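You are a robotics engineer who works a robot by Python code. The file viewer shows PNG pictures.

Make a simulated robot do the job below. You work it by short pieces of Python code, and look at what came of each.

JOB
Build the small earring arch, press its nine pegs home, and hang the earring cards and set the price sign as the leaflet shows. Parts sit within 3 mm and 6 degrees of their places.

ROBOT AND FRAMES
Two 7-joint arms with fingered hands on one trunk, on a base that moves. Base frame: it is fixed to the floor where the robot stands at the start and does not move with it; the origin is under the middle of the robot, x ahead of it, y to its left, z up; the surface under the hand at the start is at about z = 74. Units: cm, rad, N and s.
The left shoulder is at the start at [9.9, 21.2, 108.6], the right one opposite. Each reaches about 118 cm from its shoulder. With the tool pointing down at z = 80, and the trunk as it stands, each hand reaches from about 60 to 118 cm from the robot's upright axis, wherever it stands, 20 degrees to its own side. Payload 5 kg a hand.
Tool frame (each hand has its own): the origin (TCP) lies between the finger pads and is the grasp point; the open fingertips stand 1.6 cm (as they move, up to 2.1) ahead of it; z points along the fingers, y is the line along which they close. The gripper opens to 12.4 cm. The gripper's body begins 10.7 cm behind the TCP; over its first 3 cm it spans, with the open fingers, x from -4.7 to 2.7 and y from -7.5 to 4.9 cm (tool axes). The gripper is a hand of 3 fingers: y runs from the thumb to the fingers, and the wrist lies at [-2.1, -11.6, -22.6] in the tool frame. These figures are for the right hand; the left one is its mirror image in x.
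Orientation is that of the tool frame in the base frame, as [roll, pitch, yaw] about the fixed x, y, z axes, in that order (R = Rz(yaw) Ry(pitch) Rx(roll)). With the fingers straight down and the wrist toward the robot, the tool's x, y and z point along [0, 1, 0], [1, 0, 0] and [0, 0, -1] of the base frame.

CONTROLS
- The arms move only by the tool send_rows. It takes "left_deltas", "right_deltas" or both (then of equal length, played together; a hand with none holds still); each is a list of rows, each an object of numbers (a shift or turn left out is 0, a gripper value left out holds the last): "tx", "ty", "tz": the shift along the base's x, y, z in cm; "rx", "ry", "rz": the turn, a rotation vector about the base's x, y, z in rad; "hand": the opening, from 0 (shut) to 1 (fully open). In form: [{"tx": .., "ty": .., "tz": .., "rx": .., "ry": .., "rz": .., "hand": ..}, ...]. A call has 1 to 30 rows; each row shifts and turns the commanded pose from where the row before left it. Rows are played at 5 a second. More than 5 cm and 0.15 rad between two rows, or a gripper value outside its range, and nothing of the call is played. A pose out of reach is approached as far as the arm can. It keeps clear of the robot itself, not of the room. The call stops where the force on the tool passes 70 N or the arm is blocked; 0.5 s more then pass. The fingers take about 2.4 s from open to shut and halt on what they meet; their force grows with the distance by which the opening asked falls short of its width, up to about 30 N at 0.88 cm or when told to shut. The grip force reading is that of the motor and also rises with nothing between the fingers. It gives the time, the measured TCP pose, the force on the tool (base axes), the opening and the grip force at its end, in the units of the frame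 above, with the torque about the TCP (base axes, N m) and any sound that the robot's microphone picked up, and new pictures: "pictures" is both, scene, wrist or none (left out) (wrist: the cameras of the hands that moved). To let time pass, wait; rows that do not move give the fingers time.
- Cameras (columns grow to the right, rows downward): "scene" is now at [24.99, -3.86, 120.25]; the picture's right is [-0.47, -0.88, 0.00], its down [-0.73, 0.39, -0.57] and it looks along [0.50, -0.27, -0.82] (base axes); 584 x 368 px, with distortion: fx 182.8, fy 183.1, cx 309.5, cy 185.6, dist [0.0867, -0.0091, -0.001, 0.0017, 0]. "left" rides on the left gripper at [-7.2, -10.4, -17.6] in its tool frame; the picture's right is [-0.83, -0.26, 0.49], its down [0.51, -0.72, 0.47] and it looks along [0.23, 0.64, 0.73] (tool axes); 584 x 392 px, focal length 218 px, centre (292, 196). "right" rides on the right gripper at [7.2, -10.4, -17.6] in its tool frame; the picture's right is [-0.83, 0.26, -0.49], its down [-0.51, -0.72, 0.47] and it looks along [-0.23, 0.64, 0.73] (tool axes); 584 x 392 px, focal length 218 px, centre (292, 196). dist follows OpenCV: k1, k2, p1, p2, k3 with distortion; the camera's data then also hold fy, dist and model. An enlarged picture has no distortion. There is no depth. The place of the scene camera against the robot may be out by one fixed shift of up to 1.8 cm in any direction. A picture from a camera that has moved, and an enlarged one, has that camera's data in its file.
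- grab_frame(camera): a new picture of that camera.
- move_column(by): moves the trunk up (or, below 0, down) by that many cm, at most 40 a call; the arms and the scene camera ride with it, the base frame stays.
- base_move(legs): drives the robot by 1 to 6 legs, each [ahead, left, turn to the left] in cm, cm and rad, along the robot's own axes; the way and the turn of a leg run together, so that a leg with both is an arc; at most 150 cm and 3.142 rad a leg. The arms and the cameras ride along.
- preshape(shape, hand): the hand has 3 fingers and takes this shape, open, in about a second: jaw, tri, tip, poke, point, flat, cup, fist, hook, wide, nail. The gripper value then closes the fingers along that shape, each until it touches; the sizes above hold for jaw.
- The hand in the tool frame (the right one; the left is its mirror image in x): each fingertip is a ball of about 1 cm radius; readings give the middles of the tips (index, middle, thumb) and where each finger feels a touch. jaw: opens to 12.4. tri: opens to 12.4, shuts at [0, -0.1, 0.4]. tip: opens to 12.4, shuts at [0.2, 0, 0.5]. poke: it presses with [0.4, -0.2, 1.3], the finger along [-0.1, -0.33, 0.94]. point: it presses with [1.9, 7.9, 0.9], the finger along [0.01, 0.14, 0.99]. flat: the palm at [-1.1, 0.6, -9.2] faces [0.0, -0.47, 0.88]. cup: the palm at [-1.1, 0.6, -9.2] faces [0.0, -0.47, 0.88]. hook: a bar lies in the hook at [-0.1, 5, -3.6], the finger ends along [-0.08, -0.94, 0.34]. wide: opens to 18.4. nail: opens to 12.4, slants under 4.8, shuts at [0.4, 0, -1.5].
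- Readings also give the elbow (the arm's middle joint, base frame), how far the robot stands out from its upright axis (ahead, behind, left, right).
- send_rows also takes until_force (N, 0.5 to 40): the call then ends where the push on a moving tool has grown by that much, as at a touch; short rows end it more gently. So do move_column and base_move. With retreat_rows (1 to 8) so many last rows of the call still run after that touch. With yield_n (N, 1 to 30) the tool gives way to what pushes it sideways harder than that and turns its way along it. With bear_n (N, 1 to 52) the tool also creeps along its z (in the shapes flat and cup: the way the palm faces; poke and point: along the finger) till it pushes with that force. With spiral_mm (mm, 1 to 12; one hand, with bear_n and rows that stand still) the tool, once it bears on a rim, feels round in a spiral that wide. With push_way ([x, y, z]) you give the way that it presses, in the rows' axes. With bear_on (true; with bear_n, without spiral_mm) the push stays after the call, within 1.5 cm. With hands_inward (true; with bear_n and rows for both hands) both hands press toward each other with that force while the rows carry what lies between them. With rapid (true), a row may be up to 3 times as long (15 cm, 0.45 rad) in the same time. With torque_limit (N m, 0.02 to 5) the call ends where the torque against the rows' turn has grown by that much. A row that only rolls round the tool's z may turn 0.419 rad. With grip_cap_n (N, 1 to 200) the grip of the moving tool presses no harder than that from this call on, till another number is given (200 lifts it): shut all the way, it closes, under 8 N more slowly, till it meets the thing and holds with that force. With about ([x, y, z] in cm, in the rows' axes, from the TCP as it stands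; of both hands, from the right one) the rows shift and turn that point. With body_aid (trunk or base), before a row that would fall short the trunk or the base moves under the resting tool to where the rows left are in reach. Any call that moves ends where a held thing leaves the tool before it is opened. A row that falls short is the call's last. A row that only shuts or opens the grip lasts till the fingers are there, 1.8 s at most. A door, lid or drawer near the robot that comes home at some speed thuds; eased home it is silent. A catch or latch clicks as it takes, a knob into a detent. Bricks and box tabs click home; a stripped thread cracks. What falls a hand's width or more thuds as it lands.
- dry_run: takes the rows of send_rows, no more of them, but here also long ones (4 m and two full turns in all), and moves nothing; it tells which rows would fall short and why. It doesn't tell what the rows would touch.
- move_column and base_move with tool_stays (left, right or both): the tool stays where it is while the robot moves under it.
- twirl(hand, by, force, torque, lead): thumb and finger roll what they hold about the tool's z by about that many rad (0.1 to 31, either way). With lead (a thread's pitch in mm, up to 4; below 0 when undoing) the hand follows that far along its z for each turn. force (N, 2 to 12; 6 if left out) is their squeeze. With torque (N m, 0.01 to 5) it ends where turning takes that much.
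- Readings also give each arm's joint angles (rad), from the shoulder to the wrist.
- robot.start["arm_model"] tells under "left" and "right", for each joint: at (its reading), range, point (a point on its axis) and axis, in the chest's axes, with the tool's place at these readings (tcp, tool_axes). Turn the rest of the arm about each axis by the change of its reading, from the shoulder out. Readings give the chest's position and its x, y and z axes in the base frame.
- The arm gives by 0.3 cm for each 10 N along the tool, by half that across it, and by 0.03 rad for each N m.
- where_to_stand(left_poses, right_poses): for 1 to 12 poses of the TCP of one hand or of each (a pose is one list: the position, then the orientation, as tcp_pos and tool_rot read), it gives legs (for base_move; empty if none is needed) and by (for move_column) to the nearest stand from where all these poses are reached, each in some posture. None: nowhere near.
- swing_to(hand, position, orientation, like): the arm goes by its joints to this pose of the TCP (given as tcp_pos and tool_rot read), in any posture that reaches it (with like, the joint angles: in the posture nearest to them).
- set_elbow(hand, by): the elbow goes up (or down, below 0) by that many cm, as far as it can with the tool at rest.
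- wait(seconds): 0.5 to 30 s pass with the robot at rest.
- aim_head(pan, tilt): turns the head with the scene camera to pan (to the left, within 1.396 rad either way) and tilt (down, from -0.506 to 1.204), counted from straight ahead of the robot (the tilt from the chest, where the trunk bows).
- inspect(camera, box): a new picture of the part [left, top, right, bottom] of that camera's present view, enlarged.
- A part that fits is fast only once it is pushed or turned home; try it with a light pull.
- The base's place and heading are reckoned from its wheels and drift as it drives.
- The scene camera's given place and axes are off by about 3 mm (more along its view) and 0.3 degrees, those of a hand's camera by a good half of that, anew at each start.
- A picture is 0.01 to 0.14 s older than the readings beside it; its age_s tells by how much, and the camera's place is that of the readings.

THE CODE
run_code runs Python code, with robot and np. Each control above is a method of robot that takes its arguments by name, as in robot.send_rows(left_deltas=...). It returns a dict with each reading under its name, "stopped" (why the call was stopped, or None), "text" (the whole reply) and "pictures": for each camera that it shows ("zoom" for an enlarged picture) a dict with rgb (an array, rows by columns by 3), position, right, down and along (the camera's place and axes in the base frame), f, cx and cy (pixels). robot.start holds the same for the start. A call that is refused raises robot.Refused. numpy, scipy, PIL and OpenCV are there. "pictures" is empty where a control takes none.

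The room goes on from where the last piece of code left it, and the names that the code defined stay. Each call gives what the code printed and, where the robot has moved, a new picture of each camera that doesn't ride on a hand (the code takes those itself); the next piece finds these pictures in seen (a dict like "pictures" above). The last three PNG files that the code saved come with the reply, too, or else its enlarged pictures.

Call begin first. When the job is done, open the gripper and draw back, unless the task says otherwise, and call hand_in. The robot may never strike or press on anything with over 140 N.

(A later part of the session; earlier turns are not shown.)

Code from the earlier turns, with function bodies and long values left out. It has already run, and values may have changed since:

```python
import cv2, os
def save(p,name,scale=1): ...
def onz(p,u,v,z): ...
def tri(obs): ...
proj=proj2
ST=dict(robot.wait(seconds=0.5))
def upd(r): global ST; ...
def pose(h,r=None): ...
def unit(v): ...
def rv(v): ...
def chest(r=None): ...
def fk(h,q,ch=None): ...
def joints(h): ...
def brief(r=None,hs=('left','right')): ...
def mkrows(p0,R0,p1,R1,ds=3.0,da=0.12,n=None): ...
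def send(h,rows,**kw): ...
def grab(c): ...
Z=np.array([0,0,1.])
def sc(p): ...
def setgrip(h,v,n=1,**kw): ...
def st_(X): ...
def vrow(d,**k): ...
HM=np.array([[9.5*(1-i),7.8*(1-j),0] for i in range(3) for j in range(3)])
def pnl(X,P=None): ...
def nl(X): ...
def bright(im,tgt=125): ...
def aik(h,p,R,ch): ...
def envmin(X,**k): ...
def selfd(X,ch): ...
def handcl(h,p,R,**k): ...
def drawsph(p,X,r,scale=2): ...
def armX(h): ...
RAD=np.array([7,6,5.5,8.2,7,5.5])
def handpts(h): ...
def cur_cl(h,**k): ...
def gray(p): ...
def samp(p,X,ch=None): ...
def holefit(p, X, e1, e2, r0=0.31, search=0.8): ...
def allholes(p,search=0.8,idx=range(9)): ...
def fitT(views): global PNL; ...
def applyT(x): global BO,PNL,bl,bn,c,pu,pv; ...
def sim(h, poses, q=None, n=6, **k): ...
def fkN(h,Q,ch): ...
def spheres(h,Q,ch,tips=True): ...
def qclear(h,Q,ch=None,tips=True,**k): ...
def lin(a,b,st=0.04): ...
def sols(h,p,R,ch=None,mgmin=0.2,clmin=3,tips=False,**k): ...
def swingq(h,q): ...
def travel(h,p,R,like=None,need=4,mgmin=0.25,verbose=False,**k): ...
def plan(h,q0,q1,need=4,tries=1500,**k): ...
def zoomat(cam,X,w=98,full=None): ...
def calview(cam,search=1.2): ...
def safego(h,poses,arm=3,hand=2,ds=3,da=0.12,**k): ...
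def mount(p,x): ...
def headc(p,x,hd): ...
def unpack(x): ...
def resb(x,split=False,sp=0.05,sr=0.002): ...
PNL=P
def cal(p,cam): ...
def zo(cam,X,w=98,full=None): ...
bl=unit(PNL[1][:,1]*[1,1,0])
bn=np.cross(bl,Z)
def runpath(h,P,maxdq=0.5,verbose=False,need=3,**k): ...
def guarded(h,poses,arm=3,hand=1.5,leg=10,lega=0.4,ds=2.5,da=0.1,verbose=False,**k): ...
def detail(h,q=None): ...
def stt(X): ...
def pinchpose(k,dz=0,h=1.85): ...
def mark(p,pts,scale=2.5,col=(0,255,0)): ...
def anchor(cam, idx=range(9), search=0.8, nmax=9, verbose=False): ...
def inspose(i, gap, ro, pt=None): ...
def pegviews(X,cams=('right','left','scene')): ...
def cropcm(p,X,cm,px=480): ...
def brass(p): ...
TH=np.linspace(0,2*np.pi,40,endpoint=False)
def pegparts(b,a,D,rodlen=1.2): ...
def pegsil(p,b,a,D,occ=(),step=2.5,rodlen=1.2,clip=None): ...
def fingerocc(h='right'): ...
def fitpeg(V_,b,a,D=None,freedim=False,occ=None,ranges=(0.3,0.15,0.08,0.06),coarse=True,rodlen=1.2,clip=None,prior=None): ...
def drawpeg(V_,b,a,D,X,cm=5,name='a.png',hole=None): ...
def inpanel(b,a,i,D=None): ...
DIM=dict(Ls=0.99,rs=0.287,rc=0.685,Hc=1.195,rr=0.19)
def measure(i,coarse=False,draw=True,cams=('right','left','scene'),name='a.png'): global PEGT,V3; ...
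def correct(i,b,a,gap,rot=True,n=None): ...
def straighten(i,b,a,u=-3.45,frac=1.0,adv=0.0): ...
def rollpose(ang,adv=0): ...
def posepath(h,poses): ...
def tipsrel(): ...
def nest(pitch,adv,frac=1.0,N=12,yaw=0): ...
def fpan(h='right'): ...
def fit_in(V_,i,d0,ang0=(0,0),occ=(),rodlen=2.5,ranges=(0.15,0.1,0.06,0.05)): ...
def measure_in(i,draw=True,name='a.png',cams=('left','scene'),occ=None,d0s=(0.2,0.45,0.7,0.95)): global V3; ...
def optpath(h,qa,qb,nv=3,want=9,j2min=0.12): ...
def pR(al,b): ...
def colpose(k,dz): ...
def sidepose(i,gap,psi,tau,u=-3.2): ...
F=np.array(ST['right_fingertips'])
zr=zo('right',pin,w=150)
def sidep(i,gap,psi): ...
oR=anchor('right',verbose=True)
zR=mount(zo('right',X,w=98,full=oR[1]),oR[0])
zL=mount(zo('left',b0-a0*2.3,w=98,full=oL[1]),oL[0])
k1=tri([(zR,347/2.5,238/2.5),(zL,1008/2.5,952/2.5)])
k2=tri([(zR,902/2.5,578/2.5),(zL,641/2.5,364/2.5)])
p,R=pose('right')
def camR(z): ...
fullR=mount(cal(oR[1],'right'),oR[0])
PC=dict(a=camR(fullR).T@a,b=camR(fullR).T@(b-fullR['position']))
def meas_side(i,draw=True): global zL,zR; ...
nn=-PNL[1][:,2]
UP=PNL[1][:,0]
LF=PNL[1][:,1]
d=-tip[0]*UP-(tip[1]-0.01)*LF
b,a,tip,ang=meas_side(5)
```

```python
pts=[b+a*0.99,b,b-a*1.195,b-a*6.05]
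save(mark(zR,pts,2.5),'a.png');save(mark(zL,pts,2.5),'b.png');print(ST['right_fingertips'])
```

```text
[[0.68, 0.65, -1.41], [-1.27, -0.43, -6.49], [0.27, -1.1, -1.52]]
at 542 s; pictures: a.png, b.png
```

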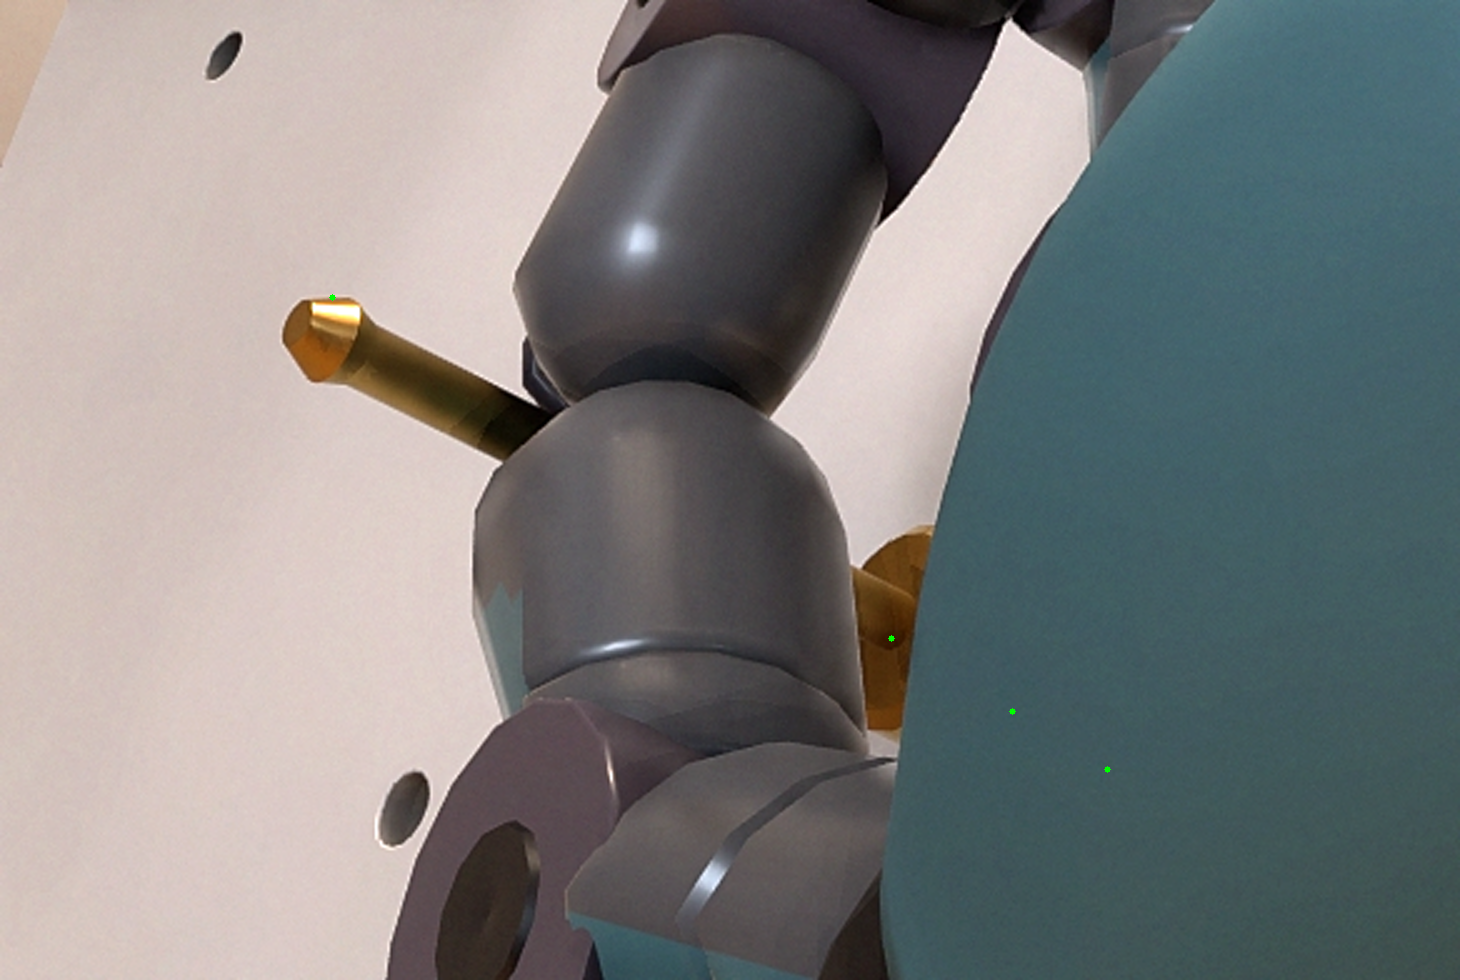

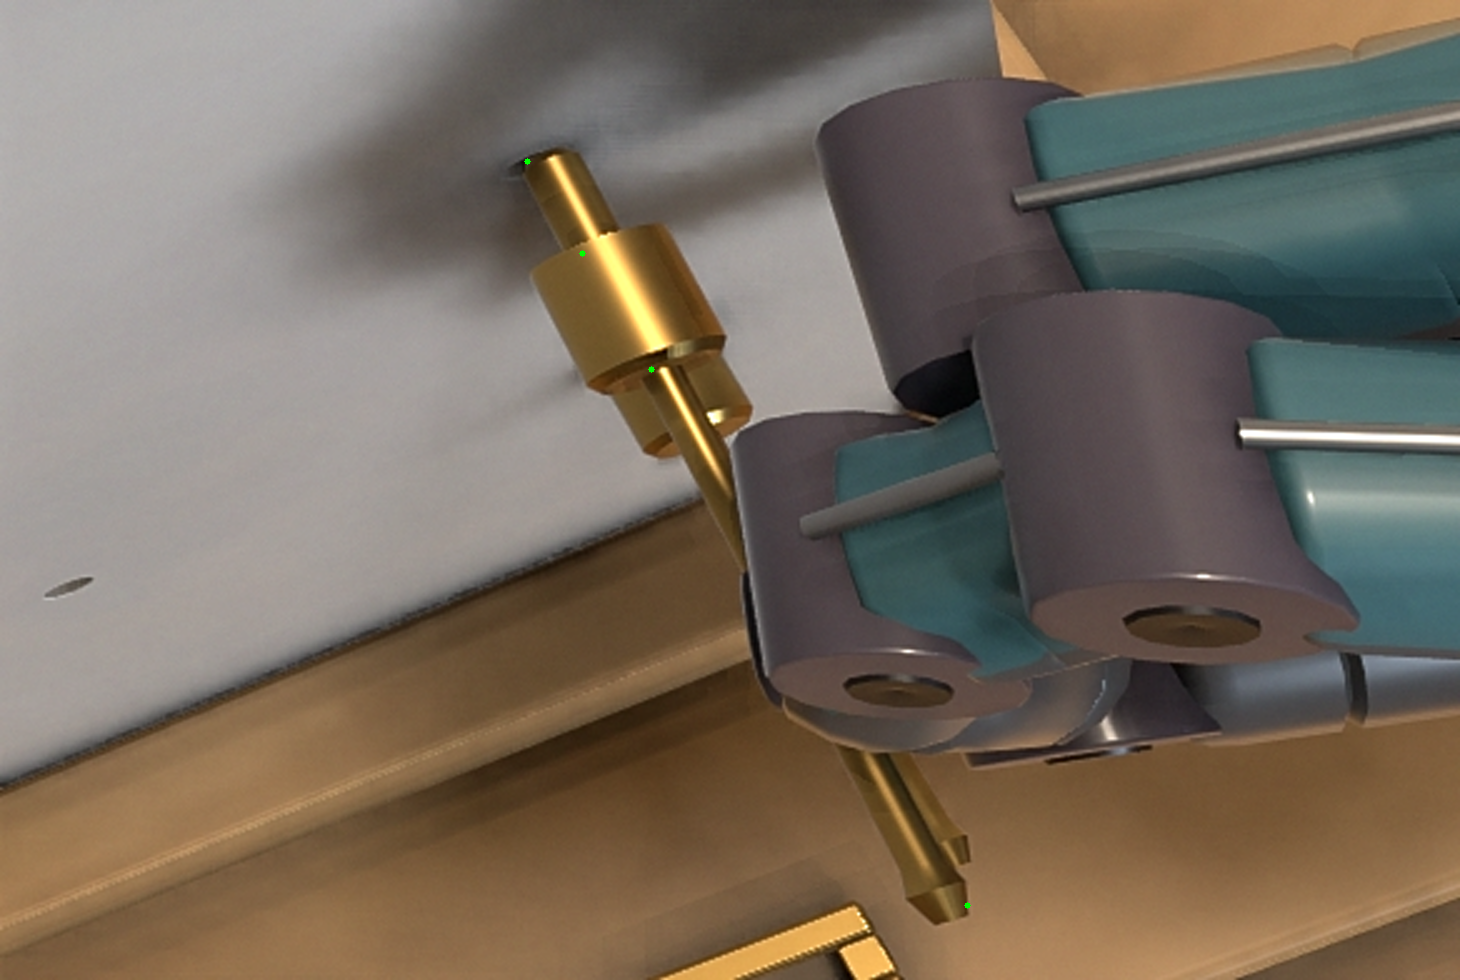

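```python
k1=tri([(zR,298/2.5,326/2.5),(zL,952/2.5,917/2.5)]);k2=tri([(zR,892/2.5,617/2.5),(zL,661/2.5,366/2.5)])
print(k1,k2,np.linalg.norm(k1[0]-k2[0]))
a=unit(k2[0]-k1[0]);b=k2[0]+a*1.195
print(inpanel(b,a,5),proj(zL,b+a*0.99)*2.5,proj(zL,b)*2.5)
# how good is the anchoring: predict seated peg 8 in the right camera
oR=anchor('right',verbose=True)
z8=mount(zo('right',pnl(HM[8]+[0,0,3]),w=130,full=oR[1]),oR[0])
b8=pnl(HM[8]);im=mark(z8,[b8,b8-nn*1.195,b8-nn*5.95],2.5)
for s in pegsil(z8,b8,nn,DIM,step=4,rodlen=4): cv2.circle(im,(int(s[4][0]*2.5),int(s[4][1]*2.5)),1,(0,255,0),-1)
save(im,'a.png')
```

```text
(array([48.54, 16.97, 99.85]), [0.012775347789727136, 0.012775347789729151]) (array([ 52.44,  14.08, 100.05]), [0.03703607394880612, 0.03703607394880988]) 4.857553608479068
(array([ 0.18, -0.16, -0.  ]), array([ 3.49, -2.97])) [[544.73 153.49]] [[595.83 249.52]]
right [0, 1, 3, 4, 6, 7] [-0.045, -0.244, 0.052, -0.002, 0.007, 0.0] rms 0.0016
at 542 s; pictures: a.png
```

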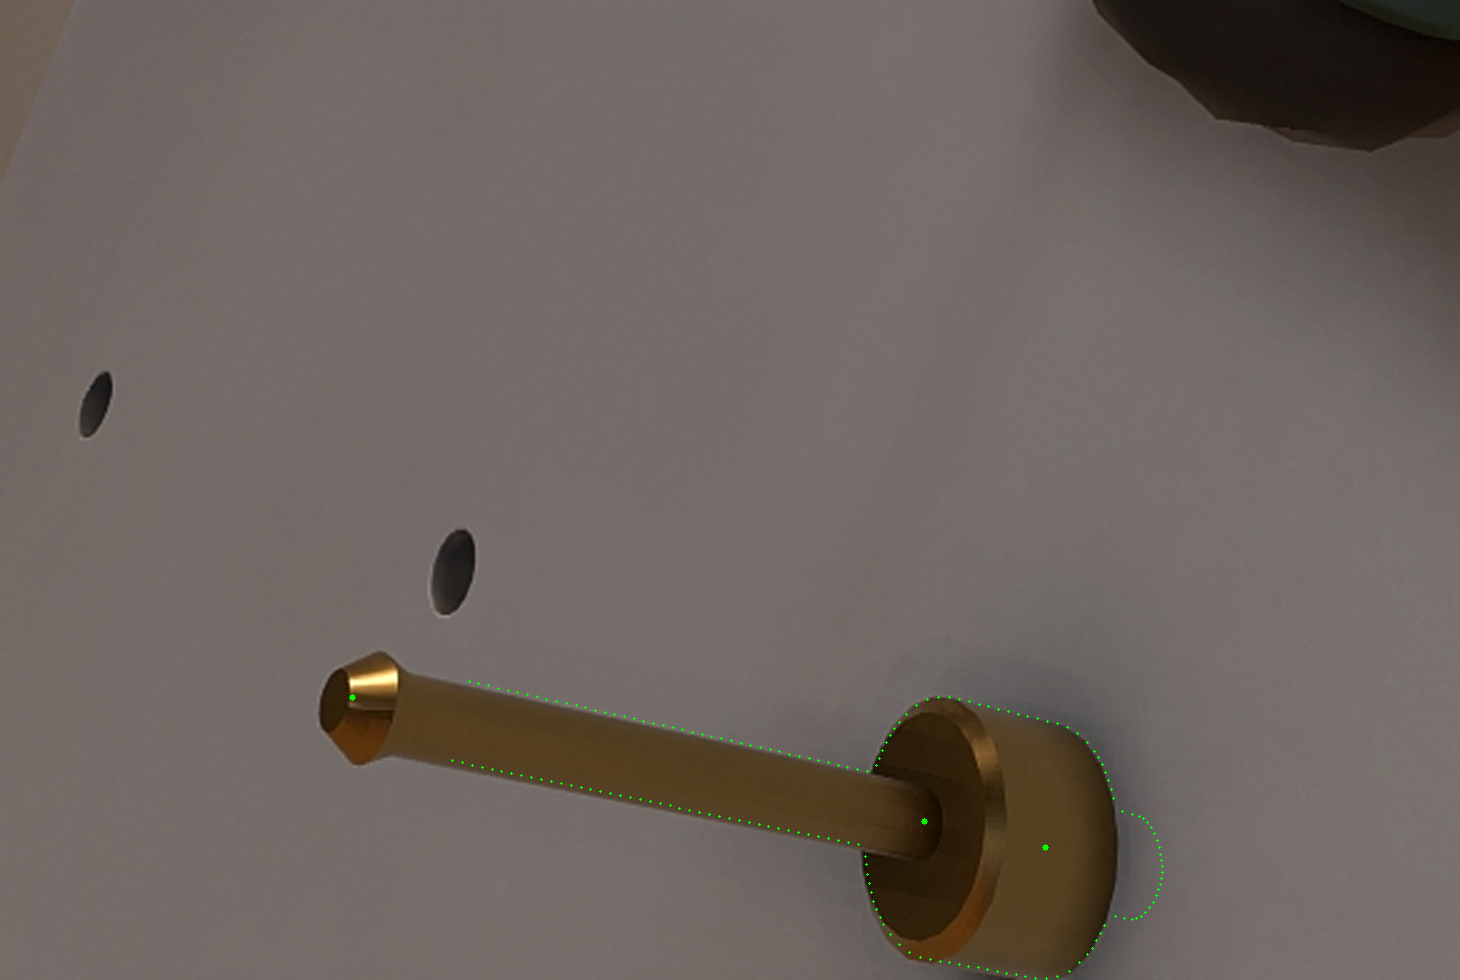

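```python
fullR=mount(cal(oR[1],'right'),oR[0])
PC=dict(a=camR(fullR).T@a,b=camR(fullR).T@(b-fullR['position']))
r=send('right',[vrow(-nn*0.08)]*2+[{}])
r=correct(5,b-nn*0.16,a,0.2);print(fpan(),ST['right_grip_force'],ST.get('right_touch'),ST['right_fingertips'])
b,a,tip,ang=meas_side(5)
```

```text
[-0.3  0.2  0.2] 3.3 [[0.02, 0.02, -0.83], None, [0.07, -0.27, -0.82]] [[0.68, 0.65, -1.41], [-1.27, -0.43, -6.49], [0.27, -1.1, -1.52]]
right [0, 1, 3, 6, 7] [-0.018, -0.186, 0.061, -0.004, 0.007, 0.001] rms 0.0015
  tip [ 0.01 -0.07  0.08] ang [-0.2  0.1]
at 544 s; pictures: scene, a.png
```

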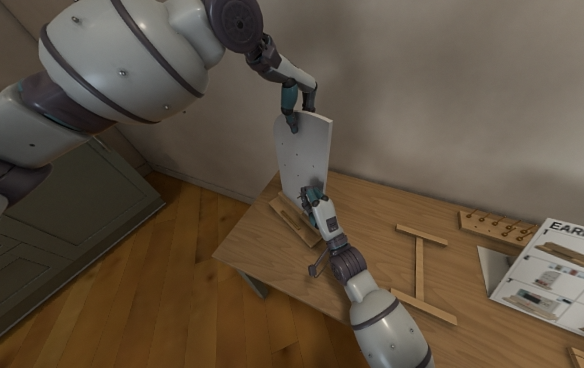

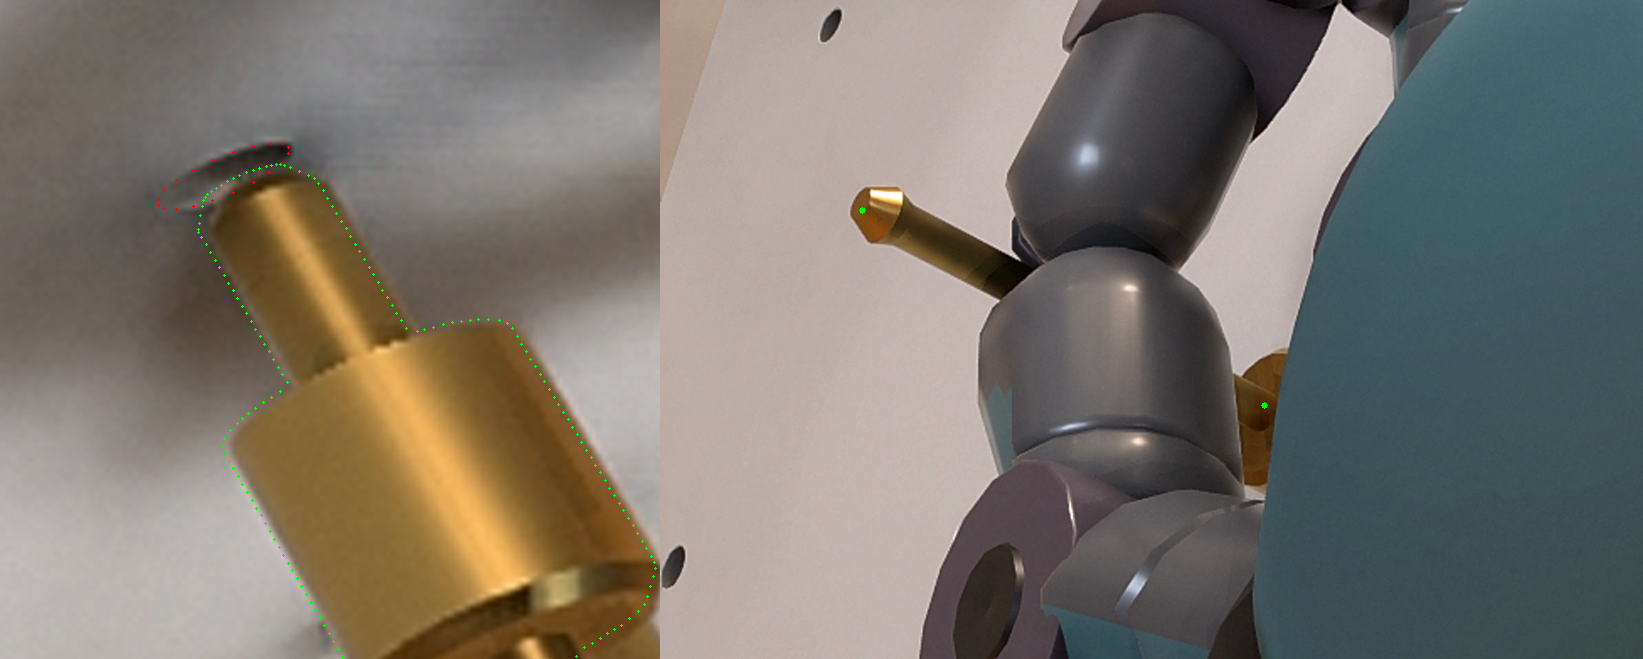

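```python
r=send('right',[vrow(LF*0.04)]*2+[{},{}])
b,a,tip,ang=meas_side(5,draw=False)
d=-tip[0]*UP-(tip[1]-0.015)*LF
r=send('right',[vrow(d/2)]*2+[vrow(nn*0.05)]*7+[{},{},{}]);print(fpan(),ST['right_grip_force'],ST.get('right_touch'),ST['right_fingertips'])
b,a,tip,ang=meas_side(5)
```

```text
right [0, 1, 3, 6, 7] [-0.161, -0.182, 0.007, -0.002, 0.003, 0.003] rms 0.0018
  tip [-0.    0.01  0.14] ang [-0.2  0. ]
[-0.4  0.   1.4] 3.0 [[0.08, -0.01, -0.83], None, [0.03, -0.26, -0.73]] [[0.68, 0.65, -1.41], [-1.27, -0.43, -6.49], [0.35, -1.22, -1.66]]
right [0, 1, 3, 6, 7] [-0.1, -0.2, 0.021, -0.002, 0.007, 0.0] rms 0.0012
  tip [ 0.07 -0.07 -0.18] ang [-0.2 -0. ]
at 547 s; pictures: scene, a.png
```

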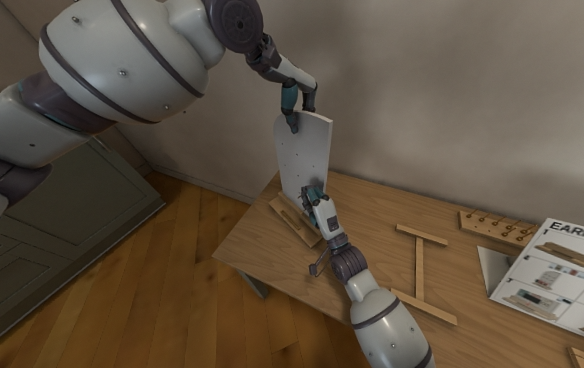

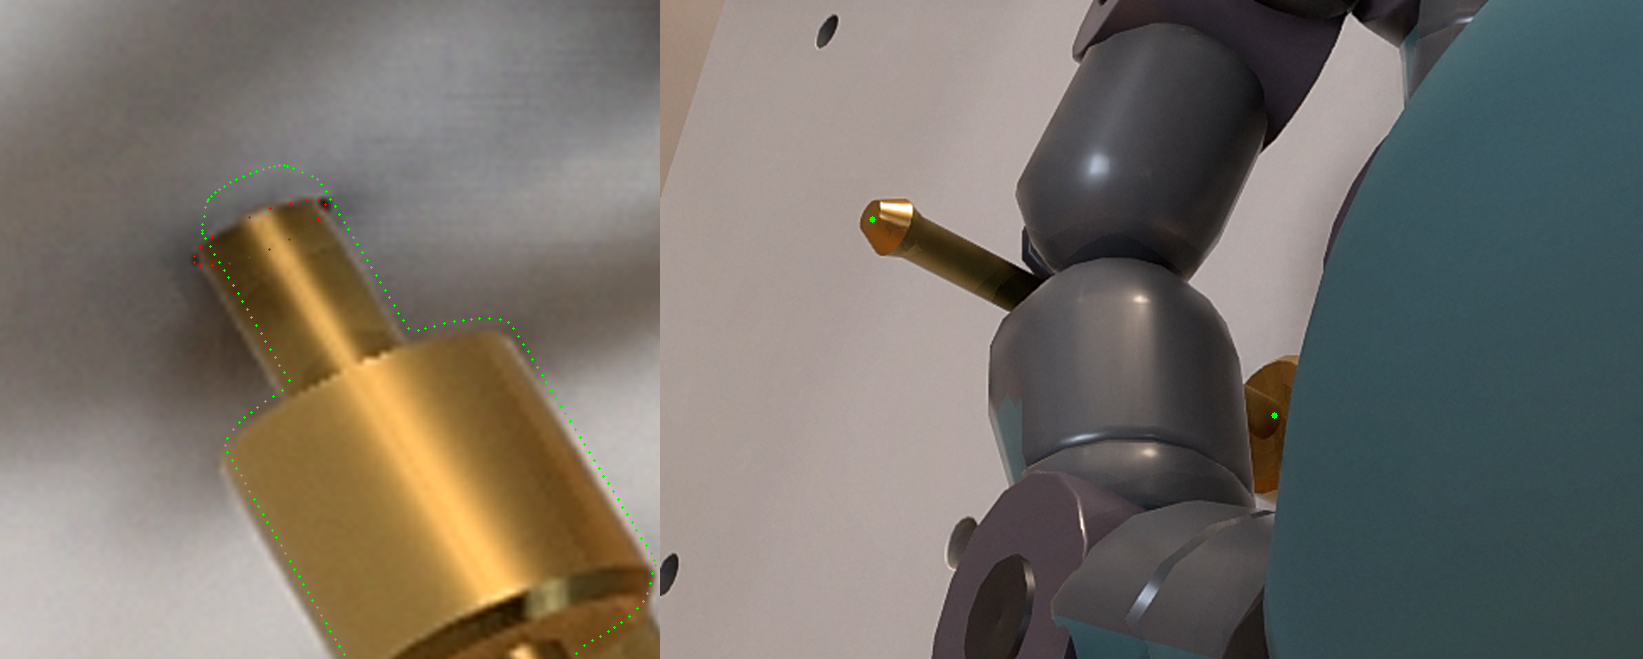

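```python
r=send('right',[vrow(nn*0.05+(LF-UP)*0.008)]*6+[{},{},{}]);print(fpan(),ST['right_grip_force'],ST.get('right_touch'),ST['right_fingertips'])
b,a,tip,ang=meas_side(5)
```

```text
[-0.  -0.1  0.5] 3.2 [[0.42, -0.13, -1.12], None, None] [[0.73, 0.69, -1.49], [-1.27, -0.43, -6.49], [0.31, -1.06, -1.57]]
right [0, 1, 3, 4, 6, 7] [-0.002, -0.297, -0.012, -0.003, 0.009, 0.004] rms 0.0019
  tip [-0.02 -0.07 -0.55] ang [-0.2 -0. ]
at 549 s; pictures: scene, a.png
```

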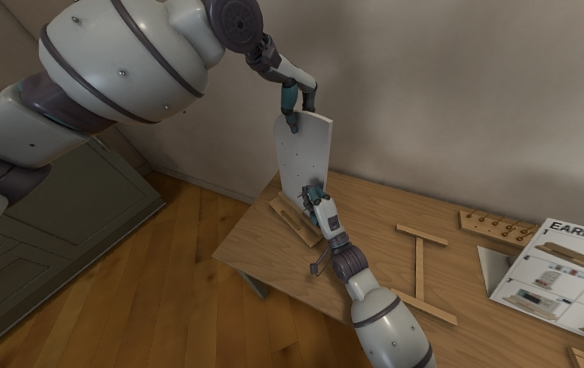

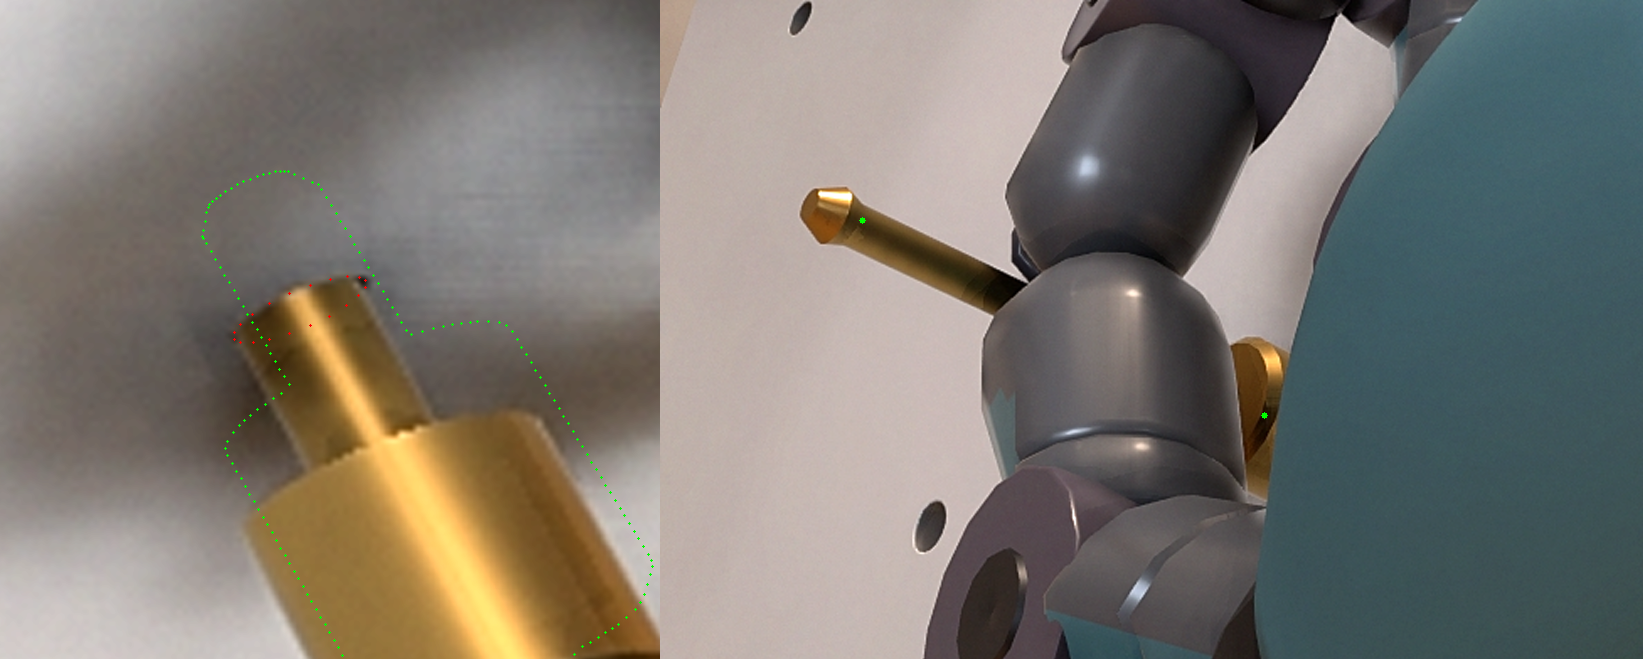

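```python
CG=np.array([0.45,-0.15,-0.85])
def cagemove(adv,dth,lat=(0,0),n=None):
    p,R=pose('right');P=p+R@CG;R1=rv(-UP*np.radians(dth))@R;P1=P+nn*adv+UP*lat[0]+LF*lat[1]
    n=n or max(2,int(max(abs(adv)/0.06,abs(dth)/1.0)))
    r=send('right',mkrows(p,R,P1-R1@CG,R1,n=n)+[{},{},{}])
    p,R=pose('right');print('F',fpan(),'gf',ST['right_grip_force'],ST.get('right_touch'),'a',R.T@nn,'cage',PNL[1].T@(p+R@CG-pnl(HM[5])),ST.get('heard'),[l for l in r['text'].split('\n') if 'heard' in l])
def lookside():
    oL=anchor('left');z=mount(zo('left',pnl(HM[5]+[0,0,2.5]),w=98,full=oL[1]),oL[0])
    x,(b_,a_),q=max([fit_in({'l':z},5,d,occ=(),rodlen=0.3) for d in (0.2,0.45,0.7,0.95)],key=lambda o:o[2]);print('depth',np.round(x,2),q)
    pr=grab('right');zr_=zo('right',pnl(HM[5]+[0,0,3]),w=110)
    save(np.hstack([mark(z,[pnl(HM[5]+[0,0,k]) for k in (0,6.9)],1.5),mark(zr_,[pnl(HM[5]+[0,0,6.9])],1.5)]),'a.png')
cagemove(0,0)
cagemove(0.7,7,(0,0.05))
lookside()
```

```text
F [-0.2 -0.1  0.2] gf 2.8 [[0.43, -0.11, -1.1], None, None] a [-0.97  0.15  0.17] cage [ 0.03 -0.18  4.29] None []
F [ 0.2 -0.2 -0.1] gf 6.2 None a [-0.95  0.16  0.28] cage [-0.13  0.12  3.45] thud, thud ['heard: thud, thud']
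depth [-12.69  -3.32   0.07   0.     0.  ] 12.0
at 553 s; pictures: scene, a.png
```

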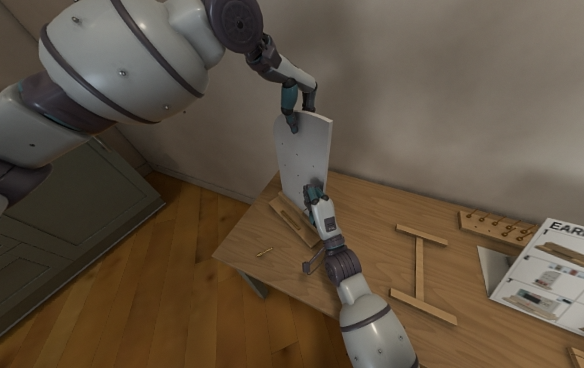

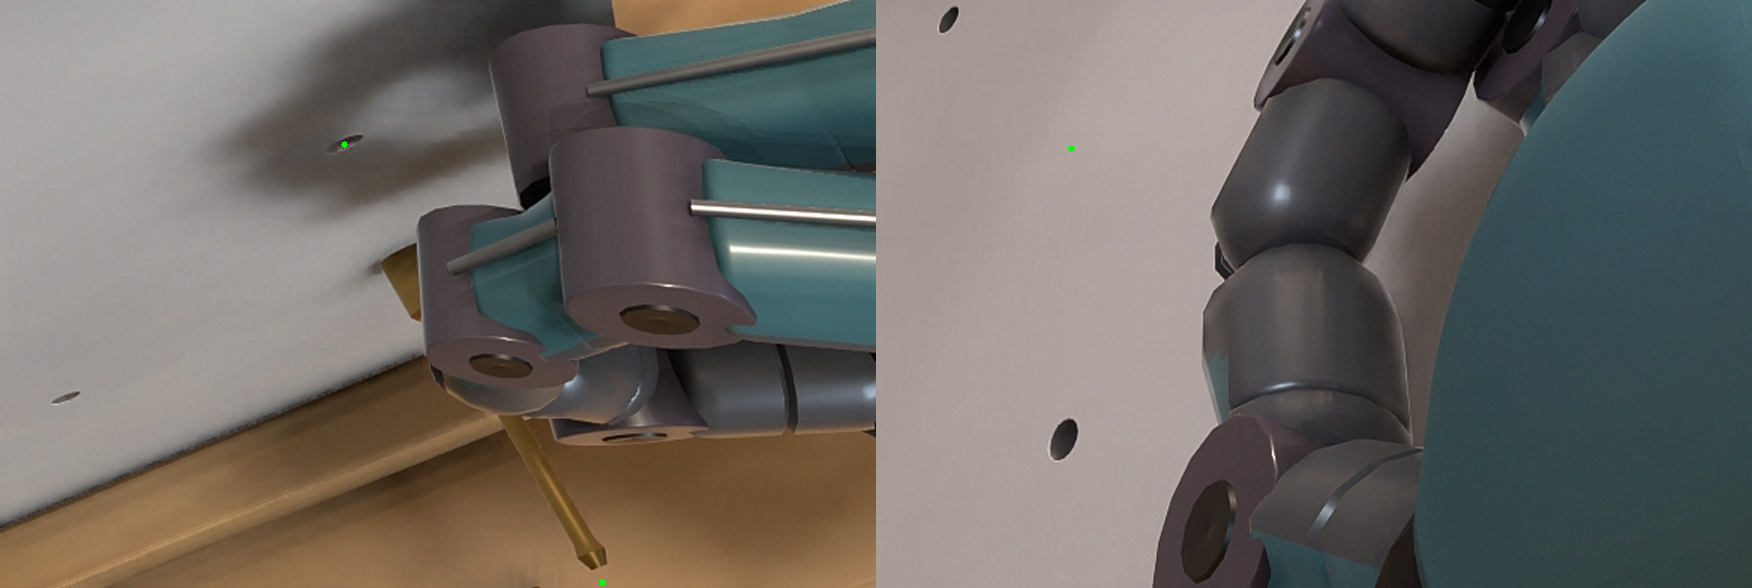

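```python
r=upd(robot.wait(seconds=3));print([l for l in r['text'].split('\n') if 'heard' in l])
s_=sc(grab('scene'));X=onz(s_,265,252,74.7);print(X,nl(X),st_(X))
zs=zo('scene',X,w=98);pl=cal(grab('left'),'left')
save(np.hstack([mark(zs,[X],1.5)[:552],mark(pl,[X],1.5)[36:]]),'a.png')
```

```text
[]
[38.31 28.43 74.7 ] [-22.07  -3.69  74.7 ] [-19.78  55.25  74.7 ]
at 556 s; pictures: scene, a.png
```

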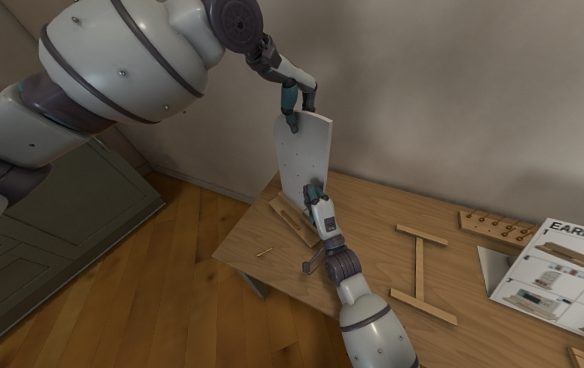

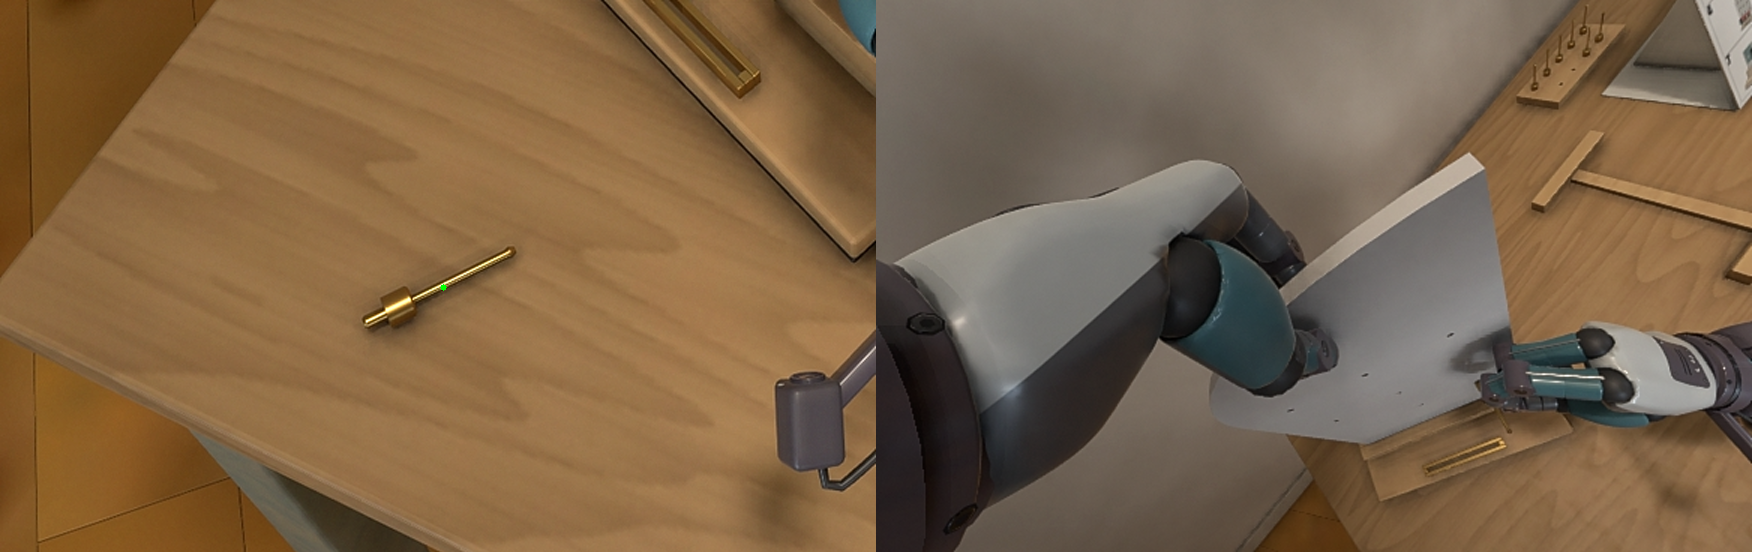

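```python
FT=onz(zs,366/1.5,324/1.5,75.0);FE=onz(zs,514/1.5,251/1.5,74.45);FA=unit(FT-FE);Fa=unit(FA*[1,1,0])
print(FT,FE,np.linalg.norm(FT-FE),np.degrees(np.arctan2(Fa[1],Fa[0])))
ch=chest()
def bests(p,R,**k):
    o=aik('right',p,R,ch)
    if o is None: return None
    Q,mg,X=o;cl=np.minimum((envmin(X,**k)-RAD).min(1),(selfd(X[:,1:],ch)-RAD[1:]).min(1)+2);s=np.minimum(mg/0.4,cl/5);j=s.argmax()
    return np.round(Q[j],2).tolist(),round(float(mg[j]),2),round(float(cl[j]),1),round(float(handcl('right',p,R,**k)),1)
def lieR(Fa,sgn,tilt):
    x=Fa*sgn;return rv(np.cross(-Z,Fa)*np.radians(tilt))@np.column_stack([x,np.cross(-Z,x),-Z])
NC=np.array([0.42,0,-1.4])
for sgn in (1,-1):
    for tilt in (-15,0,15,30,45,55):
        R=lieR(Fa,sgn,tilt);print(sgn,tilt,bests(FT-FA*1.7-R@NC,R))
def genpose(i,gap,ro,be,pc=NC,u=0.75):
    a=np.array([-np.sin(be),0,np.cos(be)]);return inspose(i,gap,ro,dict(a=a,b=pc+a*u))
for be in (-45,45):
  for i in (1,2,4,5):
    for ro in (0,45,85,130):
        print(be,i,ro,bests(*genpose(i,0,np.radians(ro),np.radians(be)),pegs=False))
```

```text
[35.89 30.95 75.  ] [40.73 26.09 74.45] 6.882766170422226 134.83283328920078
Traceback (most recent call last):
  File "code162", line 14, in <module>
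    R=lieR(Fa,sgn,tilt);print(sgn,tilt,bests(FT-FA*1.7-R@NC,R))
                                       ~~~~~^^^^^^^^^^^^^^^^^^
  File "code162", line 5, in bests
    o=aik('right',p,R,ch)
  File "code66", line 29, in aik
    Rs=rodrN(v/d,PSI)@R0;Rw=np.transpose(Rs@R4,(0,2,1))@(cR.T@R@m['R'].T)
       ~~~~~^^^^^^^^^
  File "code66", line 3, in rodrN
    K=np.array([[0,-a[2],a[1]],[a[2],0,-a[0]],[-a[1],a[0],0]]);t=np.asarray(t)[:,None,None]
                                                                 ~~~~~~~~~~~~~^^^^^^^^^^^^^
IndexError: too many indices for array: array is 0-dimensional, but 1 were indexed
at 556 s; pictures: none, as the robot has not moved
```

```python
PSI=np.linspace(-np.pi,np.pi,120,endpoint=False)
NC=np.array([0.42,0,-1.4])
for sgn in (1,-1):
    for tilt in (-15,0,15,30,45,55):
        R=lieR(Fa,sgn,tilt);print(sgn,tilt,bests(FT-FA*1.7-R@NC,R))
def genpose(i,gap,ro,be,pc=NC,u=0.75):
    a=np.array([-np.sin(be),0,np.cos(be)]);return inspose(i,gap,ro,dict(a=a,b=pc+a*u))
for be in (-45,45):
  for i in (1,2,4,5):
    for ro in (0,45,85,130):
        print(be,i,ro,bests(*genpose(i,0,np.radians(ro),np.radians(be)),pegs=False))
```

```text
1 -15 ([0.58, 0.15, -1.1, 1.85, -0.26, -1.47, 0.6], 0.53, 7.6, 2.1)
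1 0 ([0.85, 0.34, -1.34, 1.89, 0.09, -1.3, 0.99], 0.62, 7.9, 2.1)
1 15 ([0.52, 0.28, -0.93, 1.89, 0.2, -1.12, 0.67], 0.62, 7.5, 1.5)
1 30 ([0.96, 0.52, -1.45, 1.85, 0.37, -0.71, 1.26], 0.66, 3.6, 0.8)
1 45 ([1.53, 0.42, -2.22, 1.77, -0.55, -0.39, 2.86], 0.14, 1.2, 0.0)
1 55 ([1.65, 0.28, -2.49, 1.7, -1.12, -0.58, -2.6], 0.08, 0.6, -0.5)
-1 -15 ([1.68, -0.29, -2.31, 1.13, 2.12, -1.46, -2.22], 0.11, 1.7, 1.5)
-1 0 ([1.82, -0.3, -2.49, 1.22, 2.49, -1.19, -2.54], 0.07, 1.4, 2.1)
-1 15 ([0.99, 0.0, -1.11, 1.26, 1.2, -1.99, -2.5], 0.01, -1.7, 2.1)
-1 30 ([0.9, 0.02, -0.93, 1.26, 1.23, -2.0, -2.69], 0.01, -4.5, -0.4)
-1 45 ([0.85, 0.02, -0.81, 1.21, 1.32, -2.0, -2.88], 0.01, -7.1, -2.7)
-1 55 ([0.85, 0.03, -0.79, 1.15, -1.7, 1.98, 0.14], 0.03, -9.0, -3.7)
-45 1 0 ([0.6, -0.12, -0.59, 2.15, -0.51, -1.72, -2.64], 0.28, 9.1, 1.2)
-45 1 45 ([1.35, 0.51, -1.64, 2.14, -0.51, -1.62, -1.0], 0.38, 5.7, 1.2)
-45 1 85 ([0.72, 0.31, -1.06, 1.87, -1.52, -1.17, -0.61], 0.65, 8.1, 1.1)
-45 1 130 ([0.63, -0.04, -0.75, 1.45, -2.31, -1.42, 0.28], 0.36, 4.6, 1.1)
-45 2 0 ([2.38, 0.2, -2.38, 2.34, 0.74, -1.39, -0.61], 0.17, 6.7, 1.2)
-45 2 45 ([1.52, 0.57, -1.9, 2.31, -0.49, -1.79, -0.85], 0.21, 10.6, 1.2)
-45 2 85 ([0.93, 0.53, -1.41, 2.04, -1.39, -1.51, -0.6], 0.48, 10.7, 1.1)
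-45 2 130 ([0.56, 0.11, -0.83, 1.66, -2.24, -1.45, 0.19], 0.51, 6.3, 1.1)
-45 4 0 ([0.55, 0.04, -0.68, 2.07, -0.46, -1.59, -2.42], 0.42, 7.4, 1.4)
-45 4 45 ([1.11, 0.5, -1.55, 2.0, -0.71, -1.48, -1.0], 0.51, 7.9, 1.4)
-45 4 85 ([0.6, 0.26, -1.01, 1.69, -1.73, -1.13, -0.4], 0.66, 4.7, 1.3)
-45 4 130 ([0.48, -0.28, -0.39, 1.23, -2.73, -1.42, 0.65], 0.12, 1.4, -1.5)
-45 5 0 ([2.01, 0.32, -2.28, 2.25, 0.5, -1.58, -0.76], 0.26, 3.6, 1.4)
-45 5 45 ([1.23, 0.59, -1.79, 2.16, -0.71, -1.65, -0.89], 0.36, 12.6, 1.4)
-45 5 85 ([0.76, 0.48, -1.34, 1.85, -1.55, -1.44, -0.44], 0.56, 6.9, 1.3)
-45 5 130 ([0.64, 0.17, -1.03, 1.45, -2.13, -1.72, 0.25], 0.29, 1.4, -1.5)
45 1 0 ([2.19, -0.19, -2.41, 1.22, 2.0, -1.8, -0.35], 0.15, 1.8, -0.4)
45 1 45 ([2.3, 0.13, -2.17, 1.71, 1.53, -1.42, 0.33], 0.39, 5.0, -0.5)
45 1 85 ([2.4, 0.25, -2.27, 2.09, 0.88, -1.25, 1.13], 0.3, 3.8, -0.6)
45 1 130 ([1.96, 0.47, -2.14, 2.25, -0.13, -1.74, 1.49], 0.26, 4.5, -0.6)
45 2 0 ([2.29, -0.11, -2.44, 1.51, 2.04, -1.69, -0.22], 0.13, 2.2, -0.4)
45 2 45 ([2.35, 0.23, -2.18, 1.94, 1.5, -1.43, 0.45], 0.38, 4.8, -0.5)
45 2 85 ([2.45, 0.33, -2.31, 2.29, 0.83, -1.31, 1.22], 0.22, 6.3, -0.6)
45 2 130 ([2.19, 0.36, -2.45, 2.42, -0.04, -1.88, 1.8], 0.09, 8.4, -0.6)
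45 4 0 ([2.05, -0.24, -2.49, 1.13, 1.98, -1.72, -0.33], 0.08, 0.6, -0.2)
45 4 45 ([2.33, -0.06, -2.45, 1.67, 1.62, -1.12, 0.42], 0.12, 1.7, -0.3)
45 4 85 ([0.65, -0.04, -0.58, 2.04, -0.42, -1.65, -0.51], 0.35, 6.0, -0.4)
45 4 130 ([1.47, 0.57, -1.83, 2.14, -0.48, -1.62, 1.22], 0.38, 6.0, -0.4)
45 5 0 ([2.17, -0.19, -2.55, 1.43, 2.05, -1.58, -0.2], 0.02, 0.2, -0.2)
45 5 45 ([2.38, 0.02, -2.45, 1.9, 1.53, -1.13, 0.57], 0.11, 1.5, -0.3)
45 5 85 ([1.92, 0.5, -2.02, 2.23, 0.52, -1.6, 0.97], 0.28, 3.8, -0.4)
45 5 130 ([1.62, 0.62, -2.09, 2.3, -0.48, -1.77, 1.36], 0.22, 11.7, -0.4)
at 556 s; pictures: none, as the robot has not moved
```

```python
for ro in (55,70,85): print(ro,bests(*genpose(2,0,np.radians(ro),np.radians(-68.5)),pegs=False))
RL=lieR(Fa,1,26);pin=FT-FA*1.75;pf=pin-RL@(NC+[0,0,0.25])
p,R=pose('right')
path=[(p-bn*8,R),(pf+Z*12,RL),(pf+Z*3.5,RL)]
print(sim('right',path,pegs=False),sim('right',path+[(pf,RL)]))
setgrip('right',0.22,1,grip_cap_n=15)
guarded('right',path,pegs=False,verbose=True)
p,R=pose('right');F=np.array(ST['right_fingertips'])
zr=zo('right',pin,w=150);zs=zo('scene',pin,w=98)
save(np.hstack([mark(z,[FT,FE,pin,p+R@F[0],p+R@F[2]],1.5)[:552] for z in (zr,zs)]),'a.png')
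```

```text
55 ([1.68, 0.61, -2.24, 2.22, -0.91, -1.64, -0.76], 0.29, 11.4, 0.4)
70 ([1.37, 0.65, -1.95, 2.08, -1.26, -1.56, -0.74], 0.44, 10.0, 0.4)
85 ([1.02, 0.62, -1.54, 1.92, -1.63, -1.41, -0.61], 0.59, 8.0, 0.3)
{'arm': 6.1, 'hand': 1.7, 'mg': 0.26, 'err': 0.0, 'q': array([ 0.21, -0.1 , -0.41,  1.94,  0.29, -1.25,  0.09])} {'arm': 4.4, 'hand': -2.7, 'mg': 0.26, 'err': 0.0, 'q': array([ 0.2 , -0.09, -0.41,  1.87,  0.3 , -1.17,  0.06])}
   [ 0.03  0.21 -0.56  2.08  0.77  0.48 -0.69] (6.8, 8.2) pred 6.5
   [ 0.08  0.3  -0.64  2.2   1.96  0.38 -1.73] (9.7, 10.3) pred 8.4
   [ 0.35  0.47 -0.87  2.26  2.63  0.74 -2.03] (9.2, 11.2) pred 8.9
right hand would fall short: row 1 (row 1: joint 5 at its end (1 is at the shoulder); short by 1.3 cm and 0.105 rad; another posture of the arm reaches the last pose; with body_aid the robot looks for a place from which the rows are in reach)
Traceback (most recent call last):
  File "code164", line 7, in <module>
    guarded('right',path,pegs=False,verbose=True)
    ~~~~~~~^^^^^^^^^^^^^^^^^^^^^^^^^^^^^^^^^^^^^^
  File "code85", line 7, in guarded
    if not drypath(h,[tg],False): drypath(h,[tg]);raise RuntimeError('dry')
                                                  ^^^^^^^^^^^^^^^^^^^^^^^^^
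RuntimeError: dry
at 563 s; pictures: scene
```

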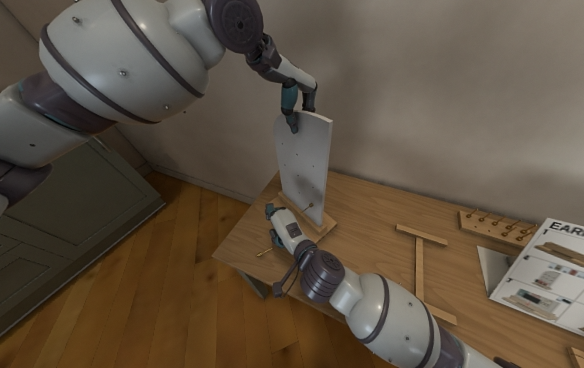

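```python
q=joints('right')
Qs=[q,np.array([0.08,0.3,-0.64,2.2,1.6,0.42,-1.4]),np.array([0.03,0.3,-0.6,2.2,0.6,0.4,-0.55]),np.array([0.1,0.3,-0.62,2.2,0.3,-0.5,-0.25]),np.array([0.3,0.25,-0.75,2.1,0.25,-1.2,0.2])]
for q0_,q1_ in zip(Qs[:-1],Qs[1:]):
    Q=np.linspace(q0_,q1_,8);print(np.round(qclear('right',Q),1),np.round(nl(fk('right',q1_)[0]),1))
```

```text
[6.  5.  4.1 3.3 2.7 2.2 2.  2. ] [-12.2  -6.7  99.2]
[2.  1.9 2.1 2.4 2.9 3.5 4.3 5.1] [-15.5  -9.5 105. ]
[5.1 6.8 8.3 9.3 9.4 9.4 9.5 8.2] [-22.1  -7.6  87.1]
[ 8.2  6.3  4.6  2.9  1.5  0.2 -1.  -2. ] [-25.4 -10.5  77.2]
at 563 s; pictures: none, as the robot has not moved
```

```python
p,R=pose('right');guarded('right',[(p-bn*7+Z*6-bl*3,R)],pegs=False,verbose=True)
q=joints('right')
def wq(w): return np.r_[q[:4],w]
s57=q[4]+q[6]
Qs=[q,wq([q[4],0.45,q[6]]),wq([1.5,0.45,s57-1.5]),wq([0.3,0.4,s57-0.3]),wq([0.3,-0.6,0.3])]
for q0_,q1_ in zip(Qs[:-1],Qs[1:]):
    Q=np.linspace(q0_,q1_,8);print(np.round(qclear('right',Q),1),np.round(nl(fk('right',q1_)[0]),1))
```

```text
[ 0.33  0.39 -0.97  2.41  2.58  0.94 -2.13] (7.9, 18.2) pred 7.9
[7.9 7.9 7.9 7.9 7.9 7.9 7.9 7.9] [-32.1  -8.3 108. ]
[7.9 7.9 7.9 7.9 7.9 7.9 7.9 7.9] [-28.1 -10.4 118.6]
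[7.9 7.9 7.9 7.9 7.9 7.5 6.5 5.6] [-35.7 -17.9 124.1]
[5.6 4.7 5.  6.4 7.9 7.9 7.9 7.9] [-39.7 -12.9 101.1]
at 565 s; pictures: scene
```

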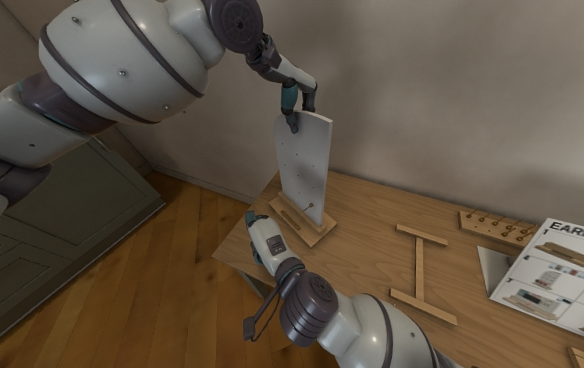

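```python
XL_,_=armX('left');print(np.round([nl(x_) for x_ in XL_],0).tolist())
def followq(h,Qs,st=0.25,verbose=True):
    for q0_,q1_ in zip(Qs[:-1],Qs[1:]):
        n=max(2,int(np.ceil(np.abs(q1_-q0_).max()/0.1)))
        ps=[fk(h,q_)[:2] for q_ in np.linspace(q0_,q1_,n+1)[1:]]
        p0,R0=pose(h);rows=[]
        for p_,R_ in ps: rows+=mkrows(p0,R0,p_,R_,ds=4,da=0.14);p0,R0=p_,R_
        r=send(h,rows)
        if verbose: print(joints(h),np.round(q1_,2),cur_cl(h,pegs=False))
        if r['stopped']: raise RuntimeError('stopped')
followq('right',Qs)
```

```text
[[-52.0, -8.0, 129.0], [-51.0, 11.0, 126.0], [-37.0, 10.0, 131.0], [-25.0, 6.0, 136.0], [-17.0, 3.0, 139.0], [-10.0, 1.0, 142.0]]
[ 0.36  0.41 -1.02  2.41  2.5   0.48 -2.04] [ 0.33  0.39 -0.97  2.41  2.58  0.45 -2.13] (8.1, 24.5)
[ 0.22  0.31 -0.87  2.41  1.43  0.3  -1.01] [ 0.33  0.39 -0.97  2.41  1.5   0.45 -1.05] (9.3, 20.9)
[ 0.61  0.52 -1.24  2.41  0.88  0.58 -0.39] [ 0.33  0.39 -0.97  2.41  0.3   0.4   0.15] (10.1, 28.0)
[ 0.1   0.2  -0.76  2.41  0.6  -0.73 -0.17] [ 0.33  0.39 -0.97  2.41  0.3  -0.6   0.3 ] (14.1, 28.5)
at 575 s; pictures: scene
```

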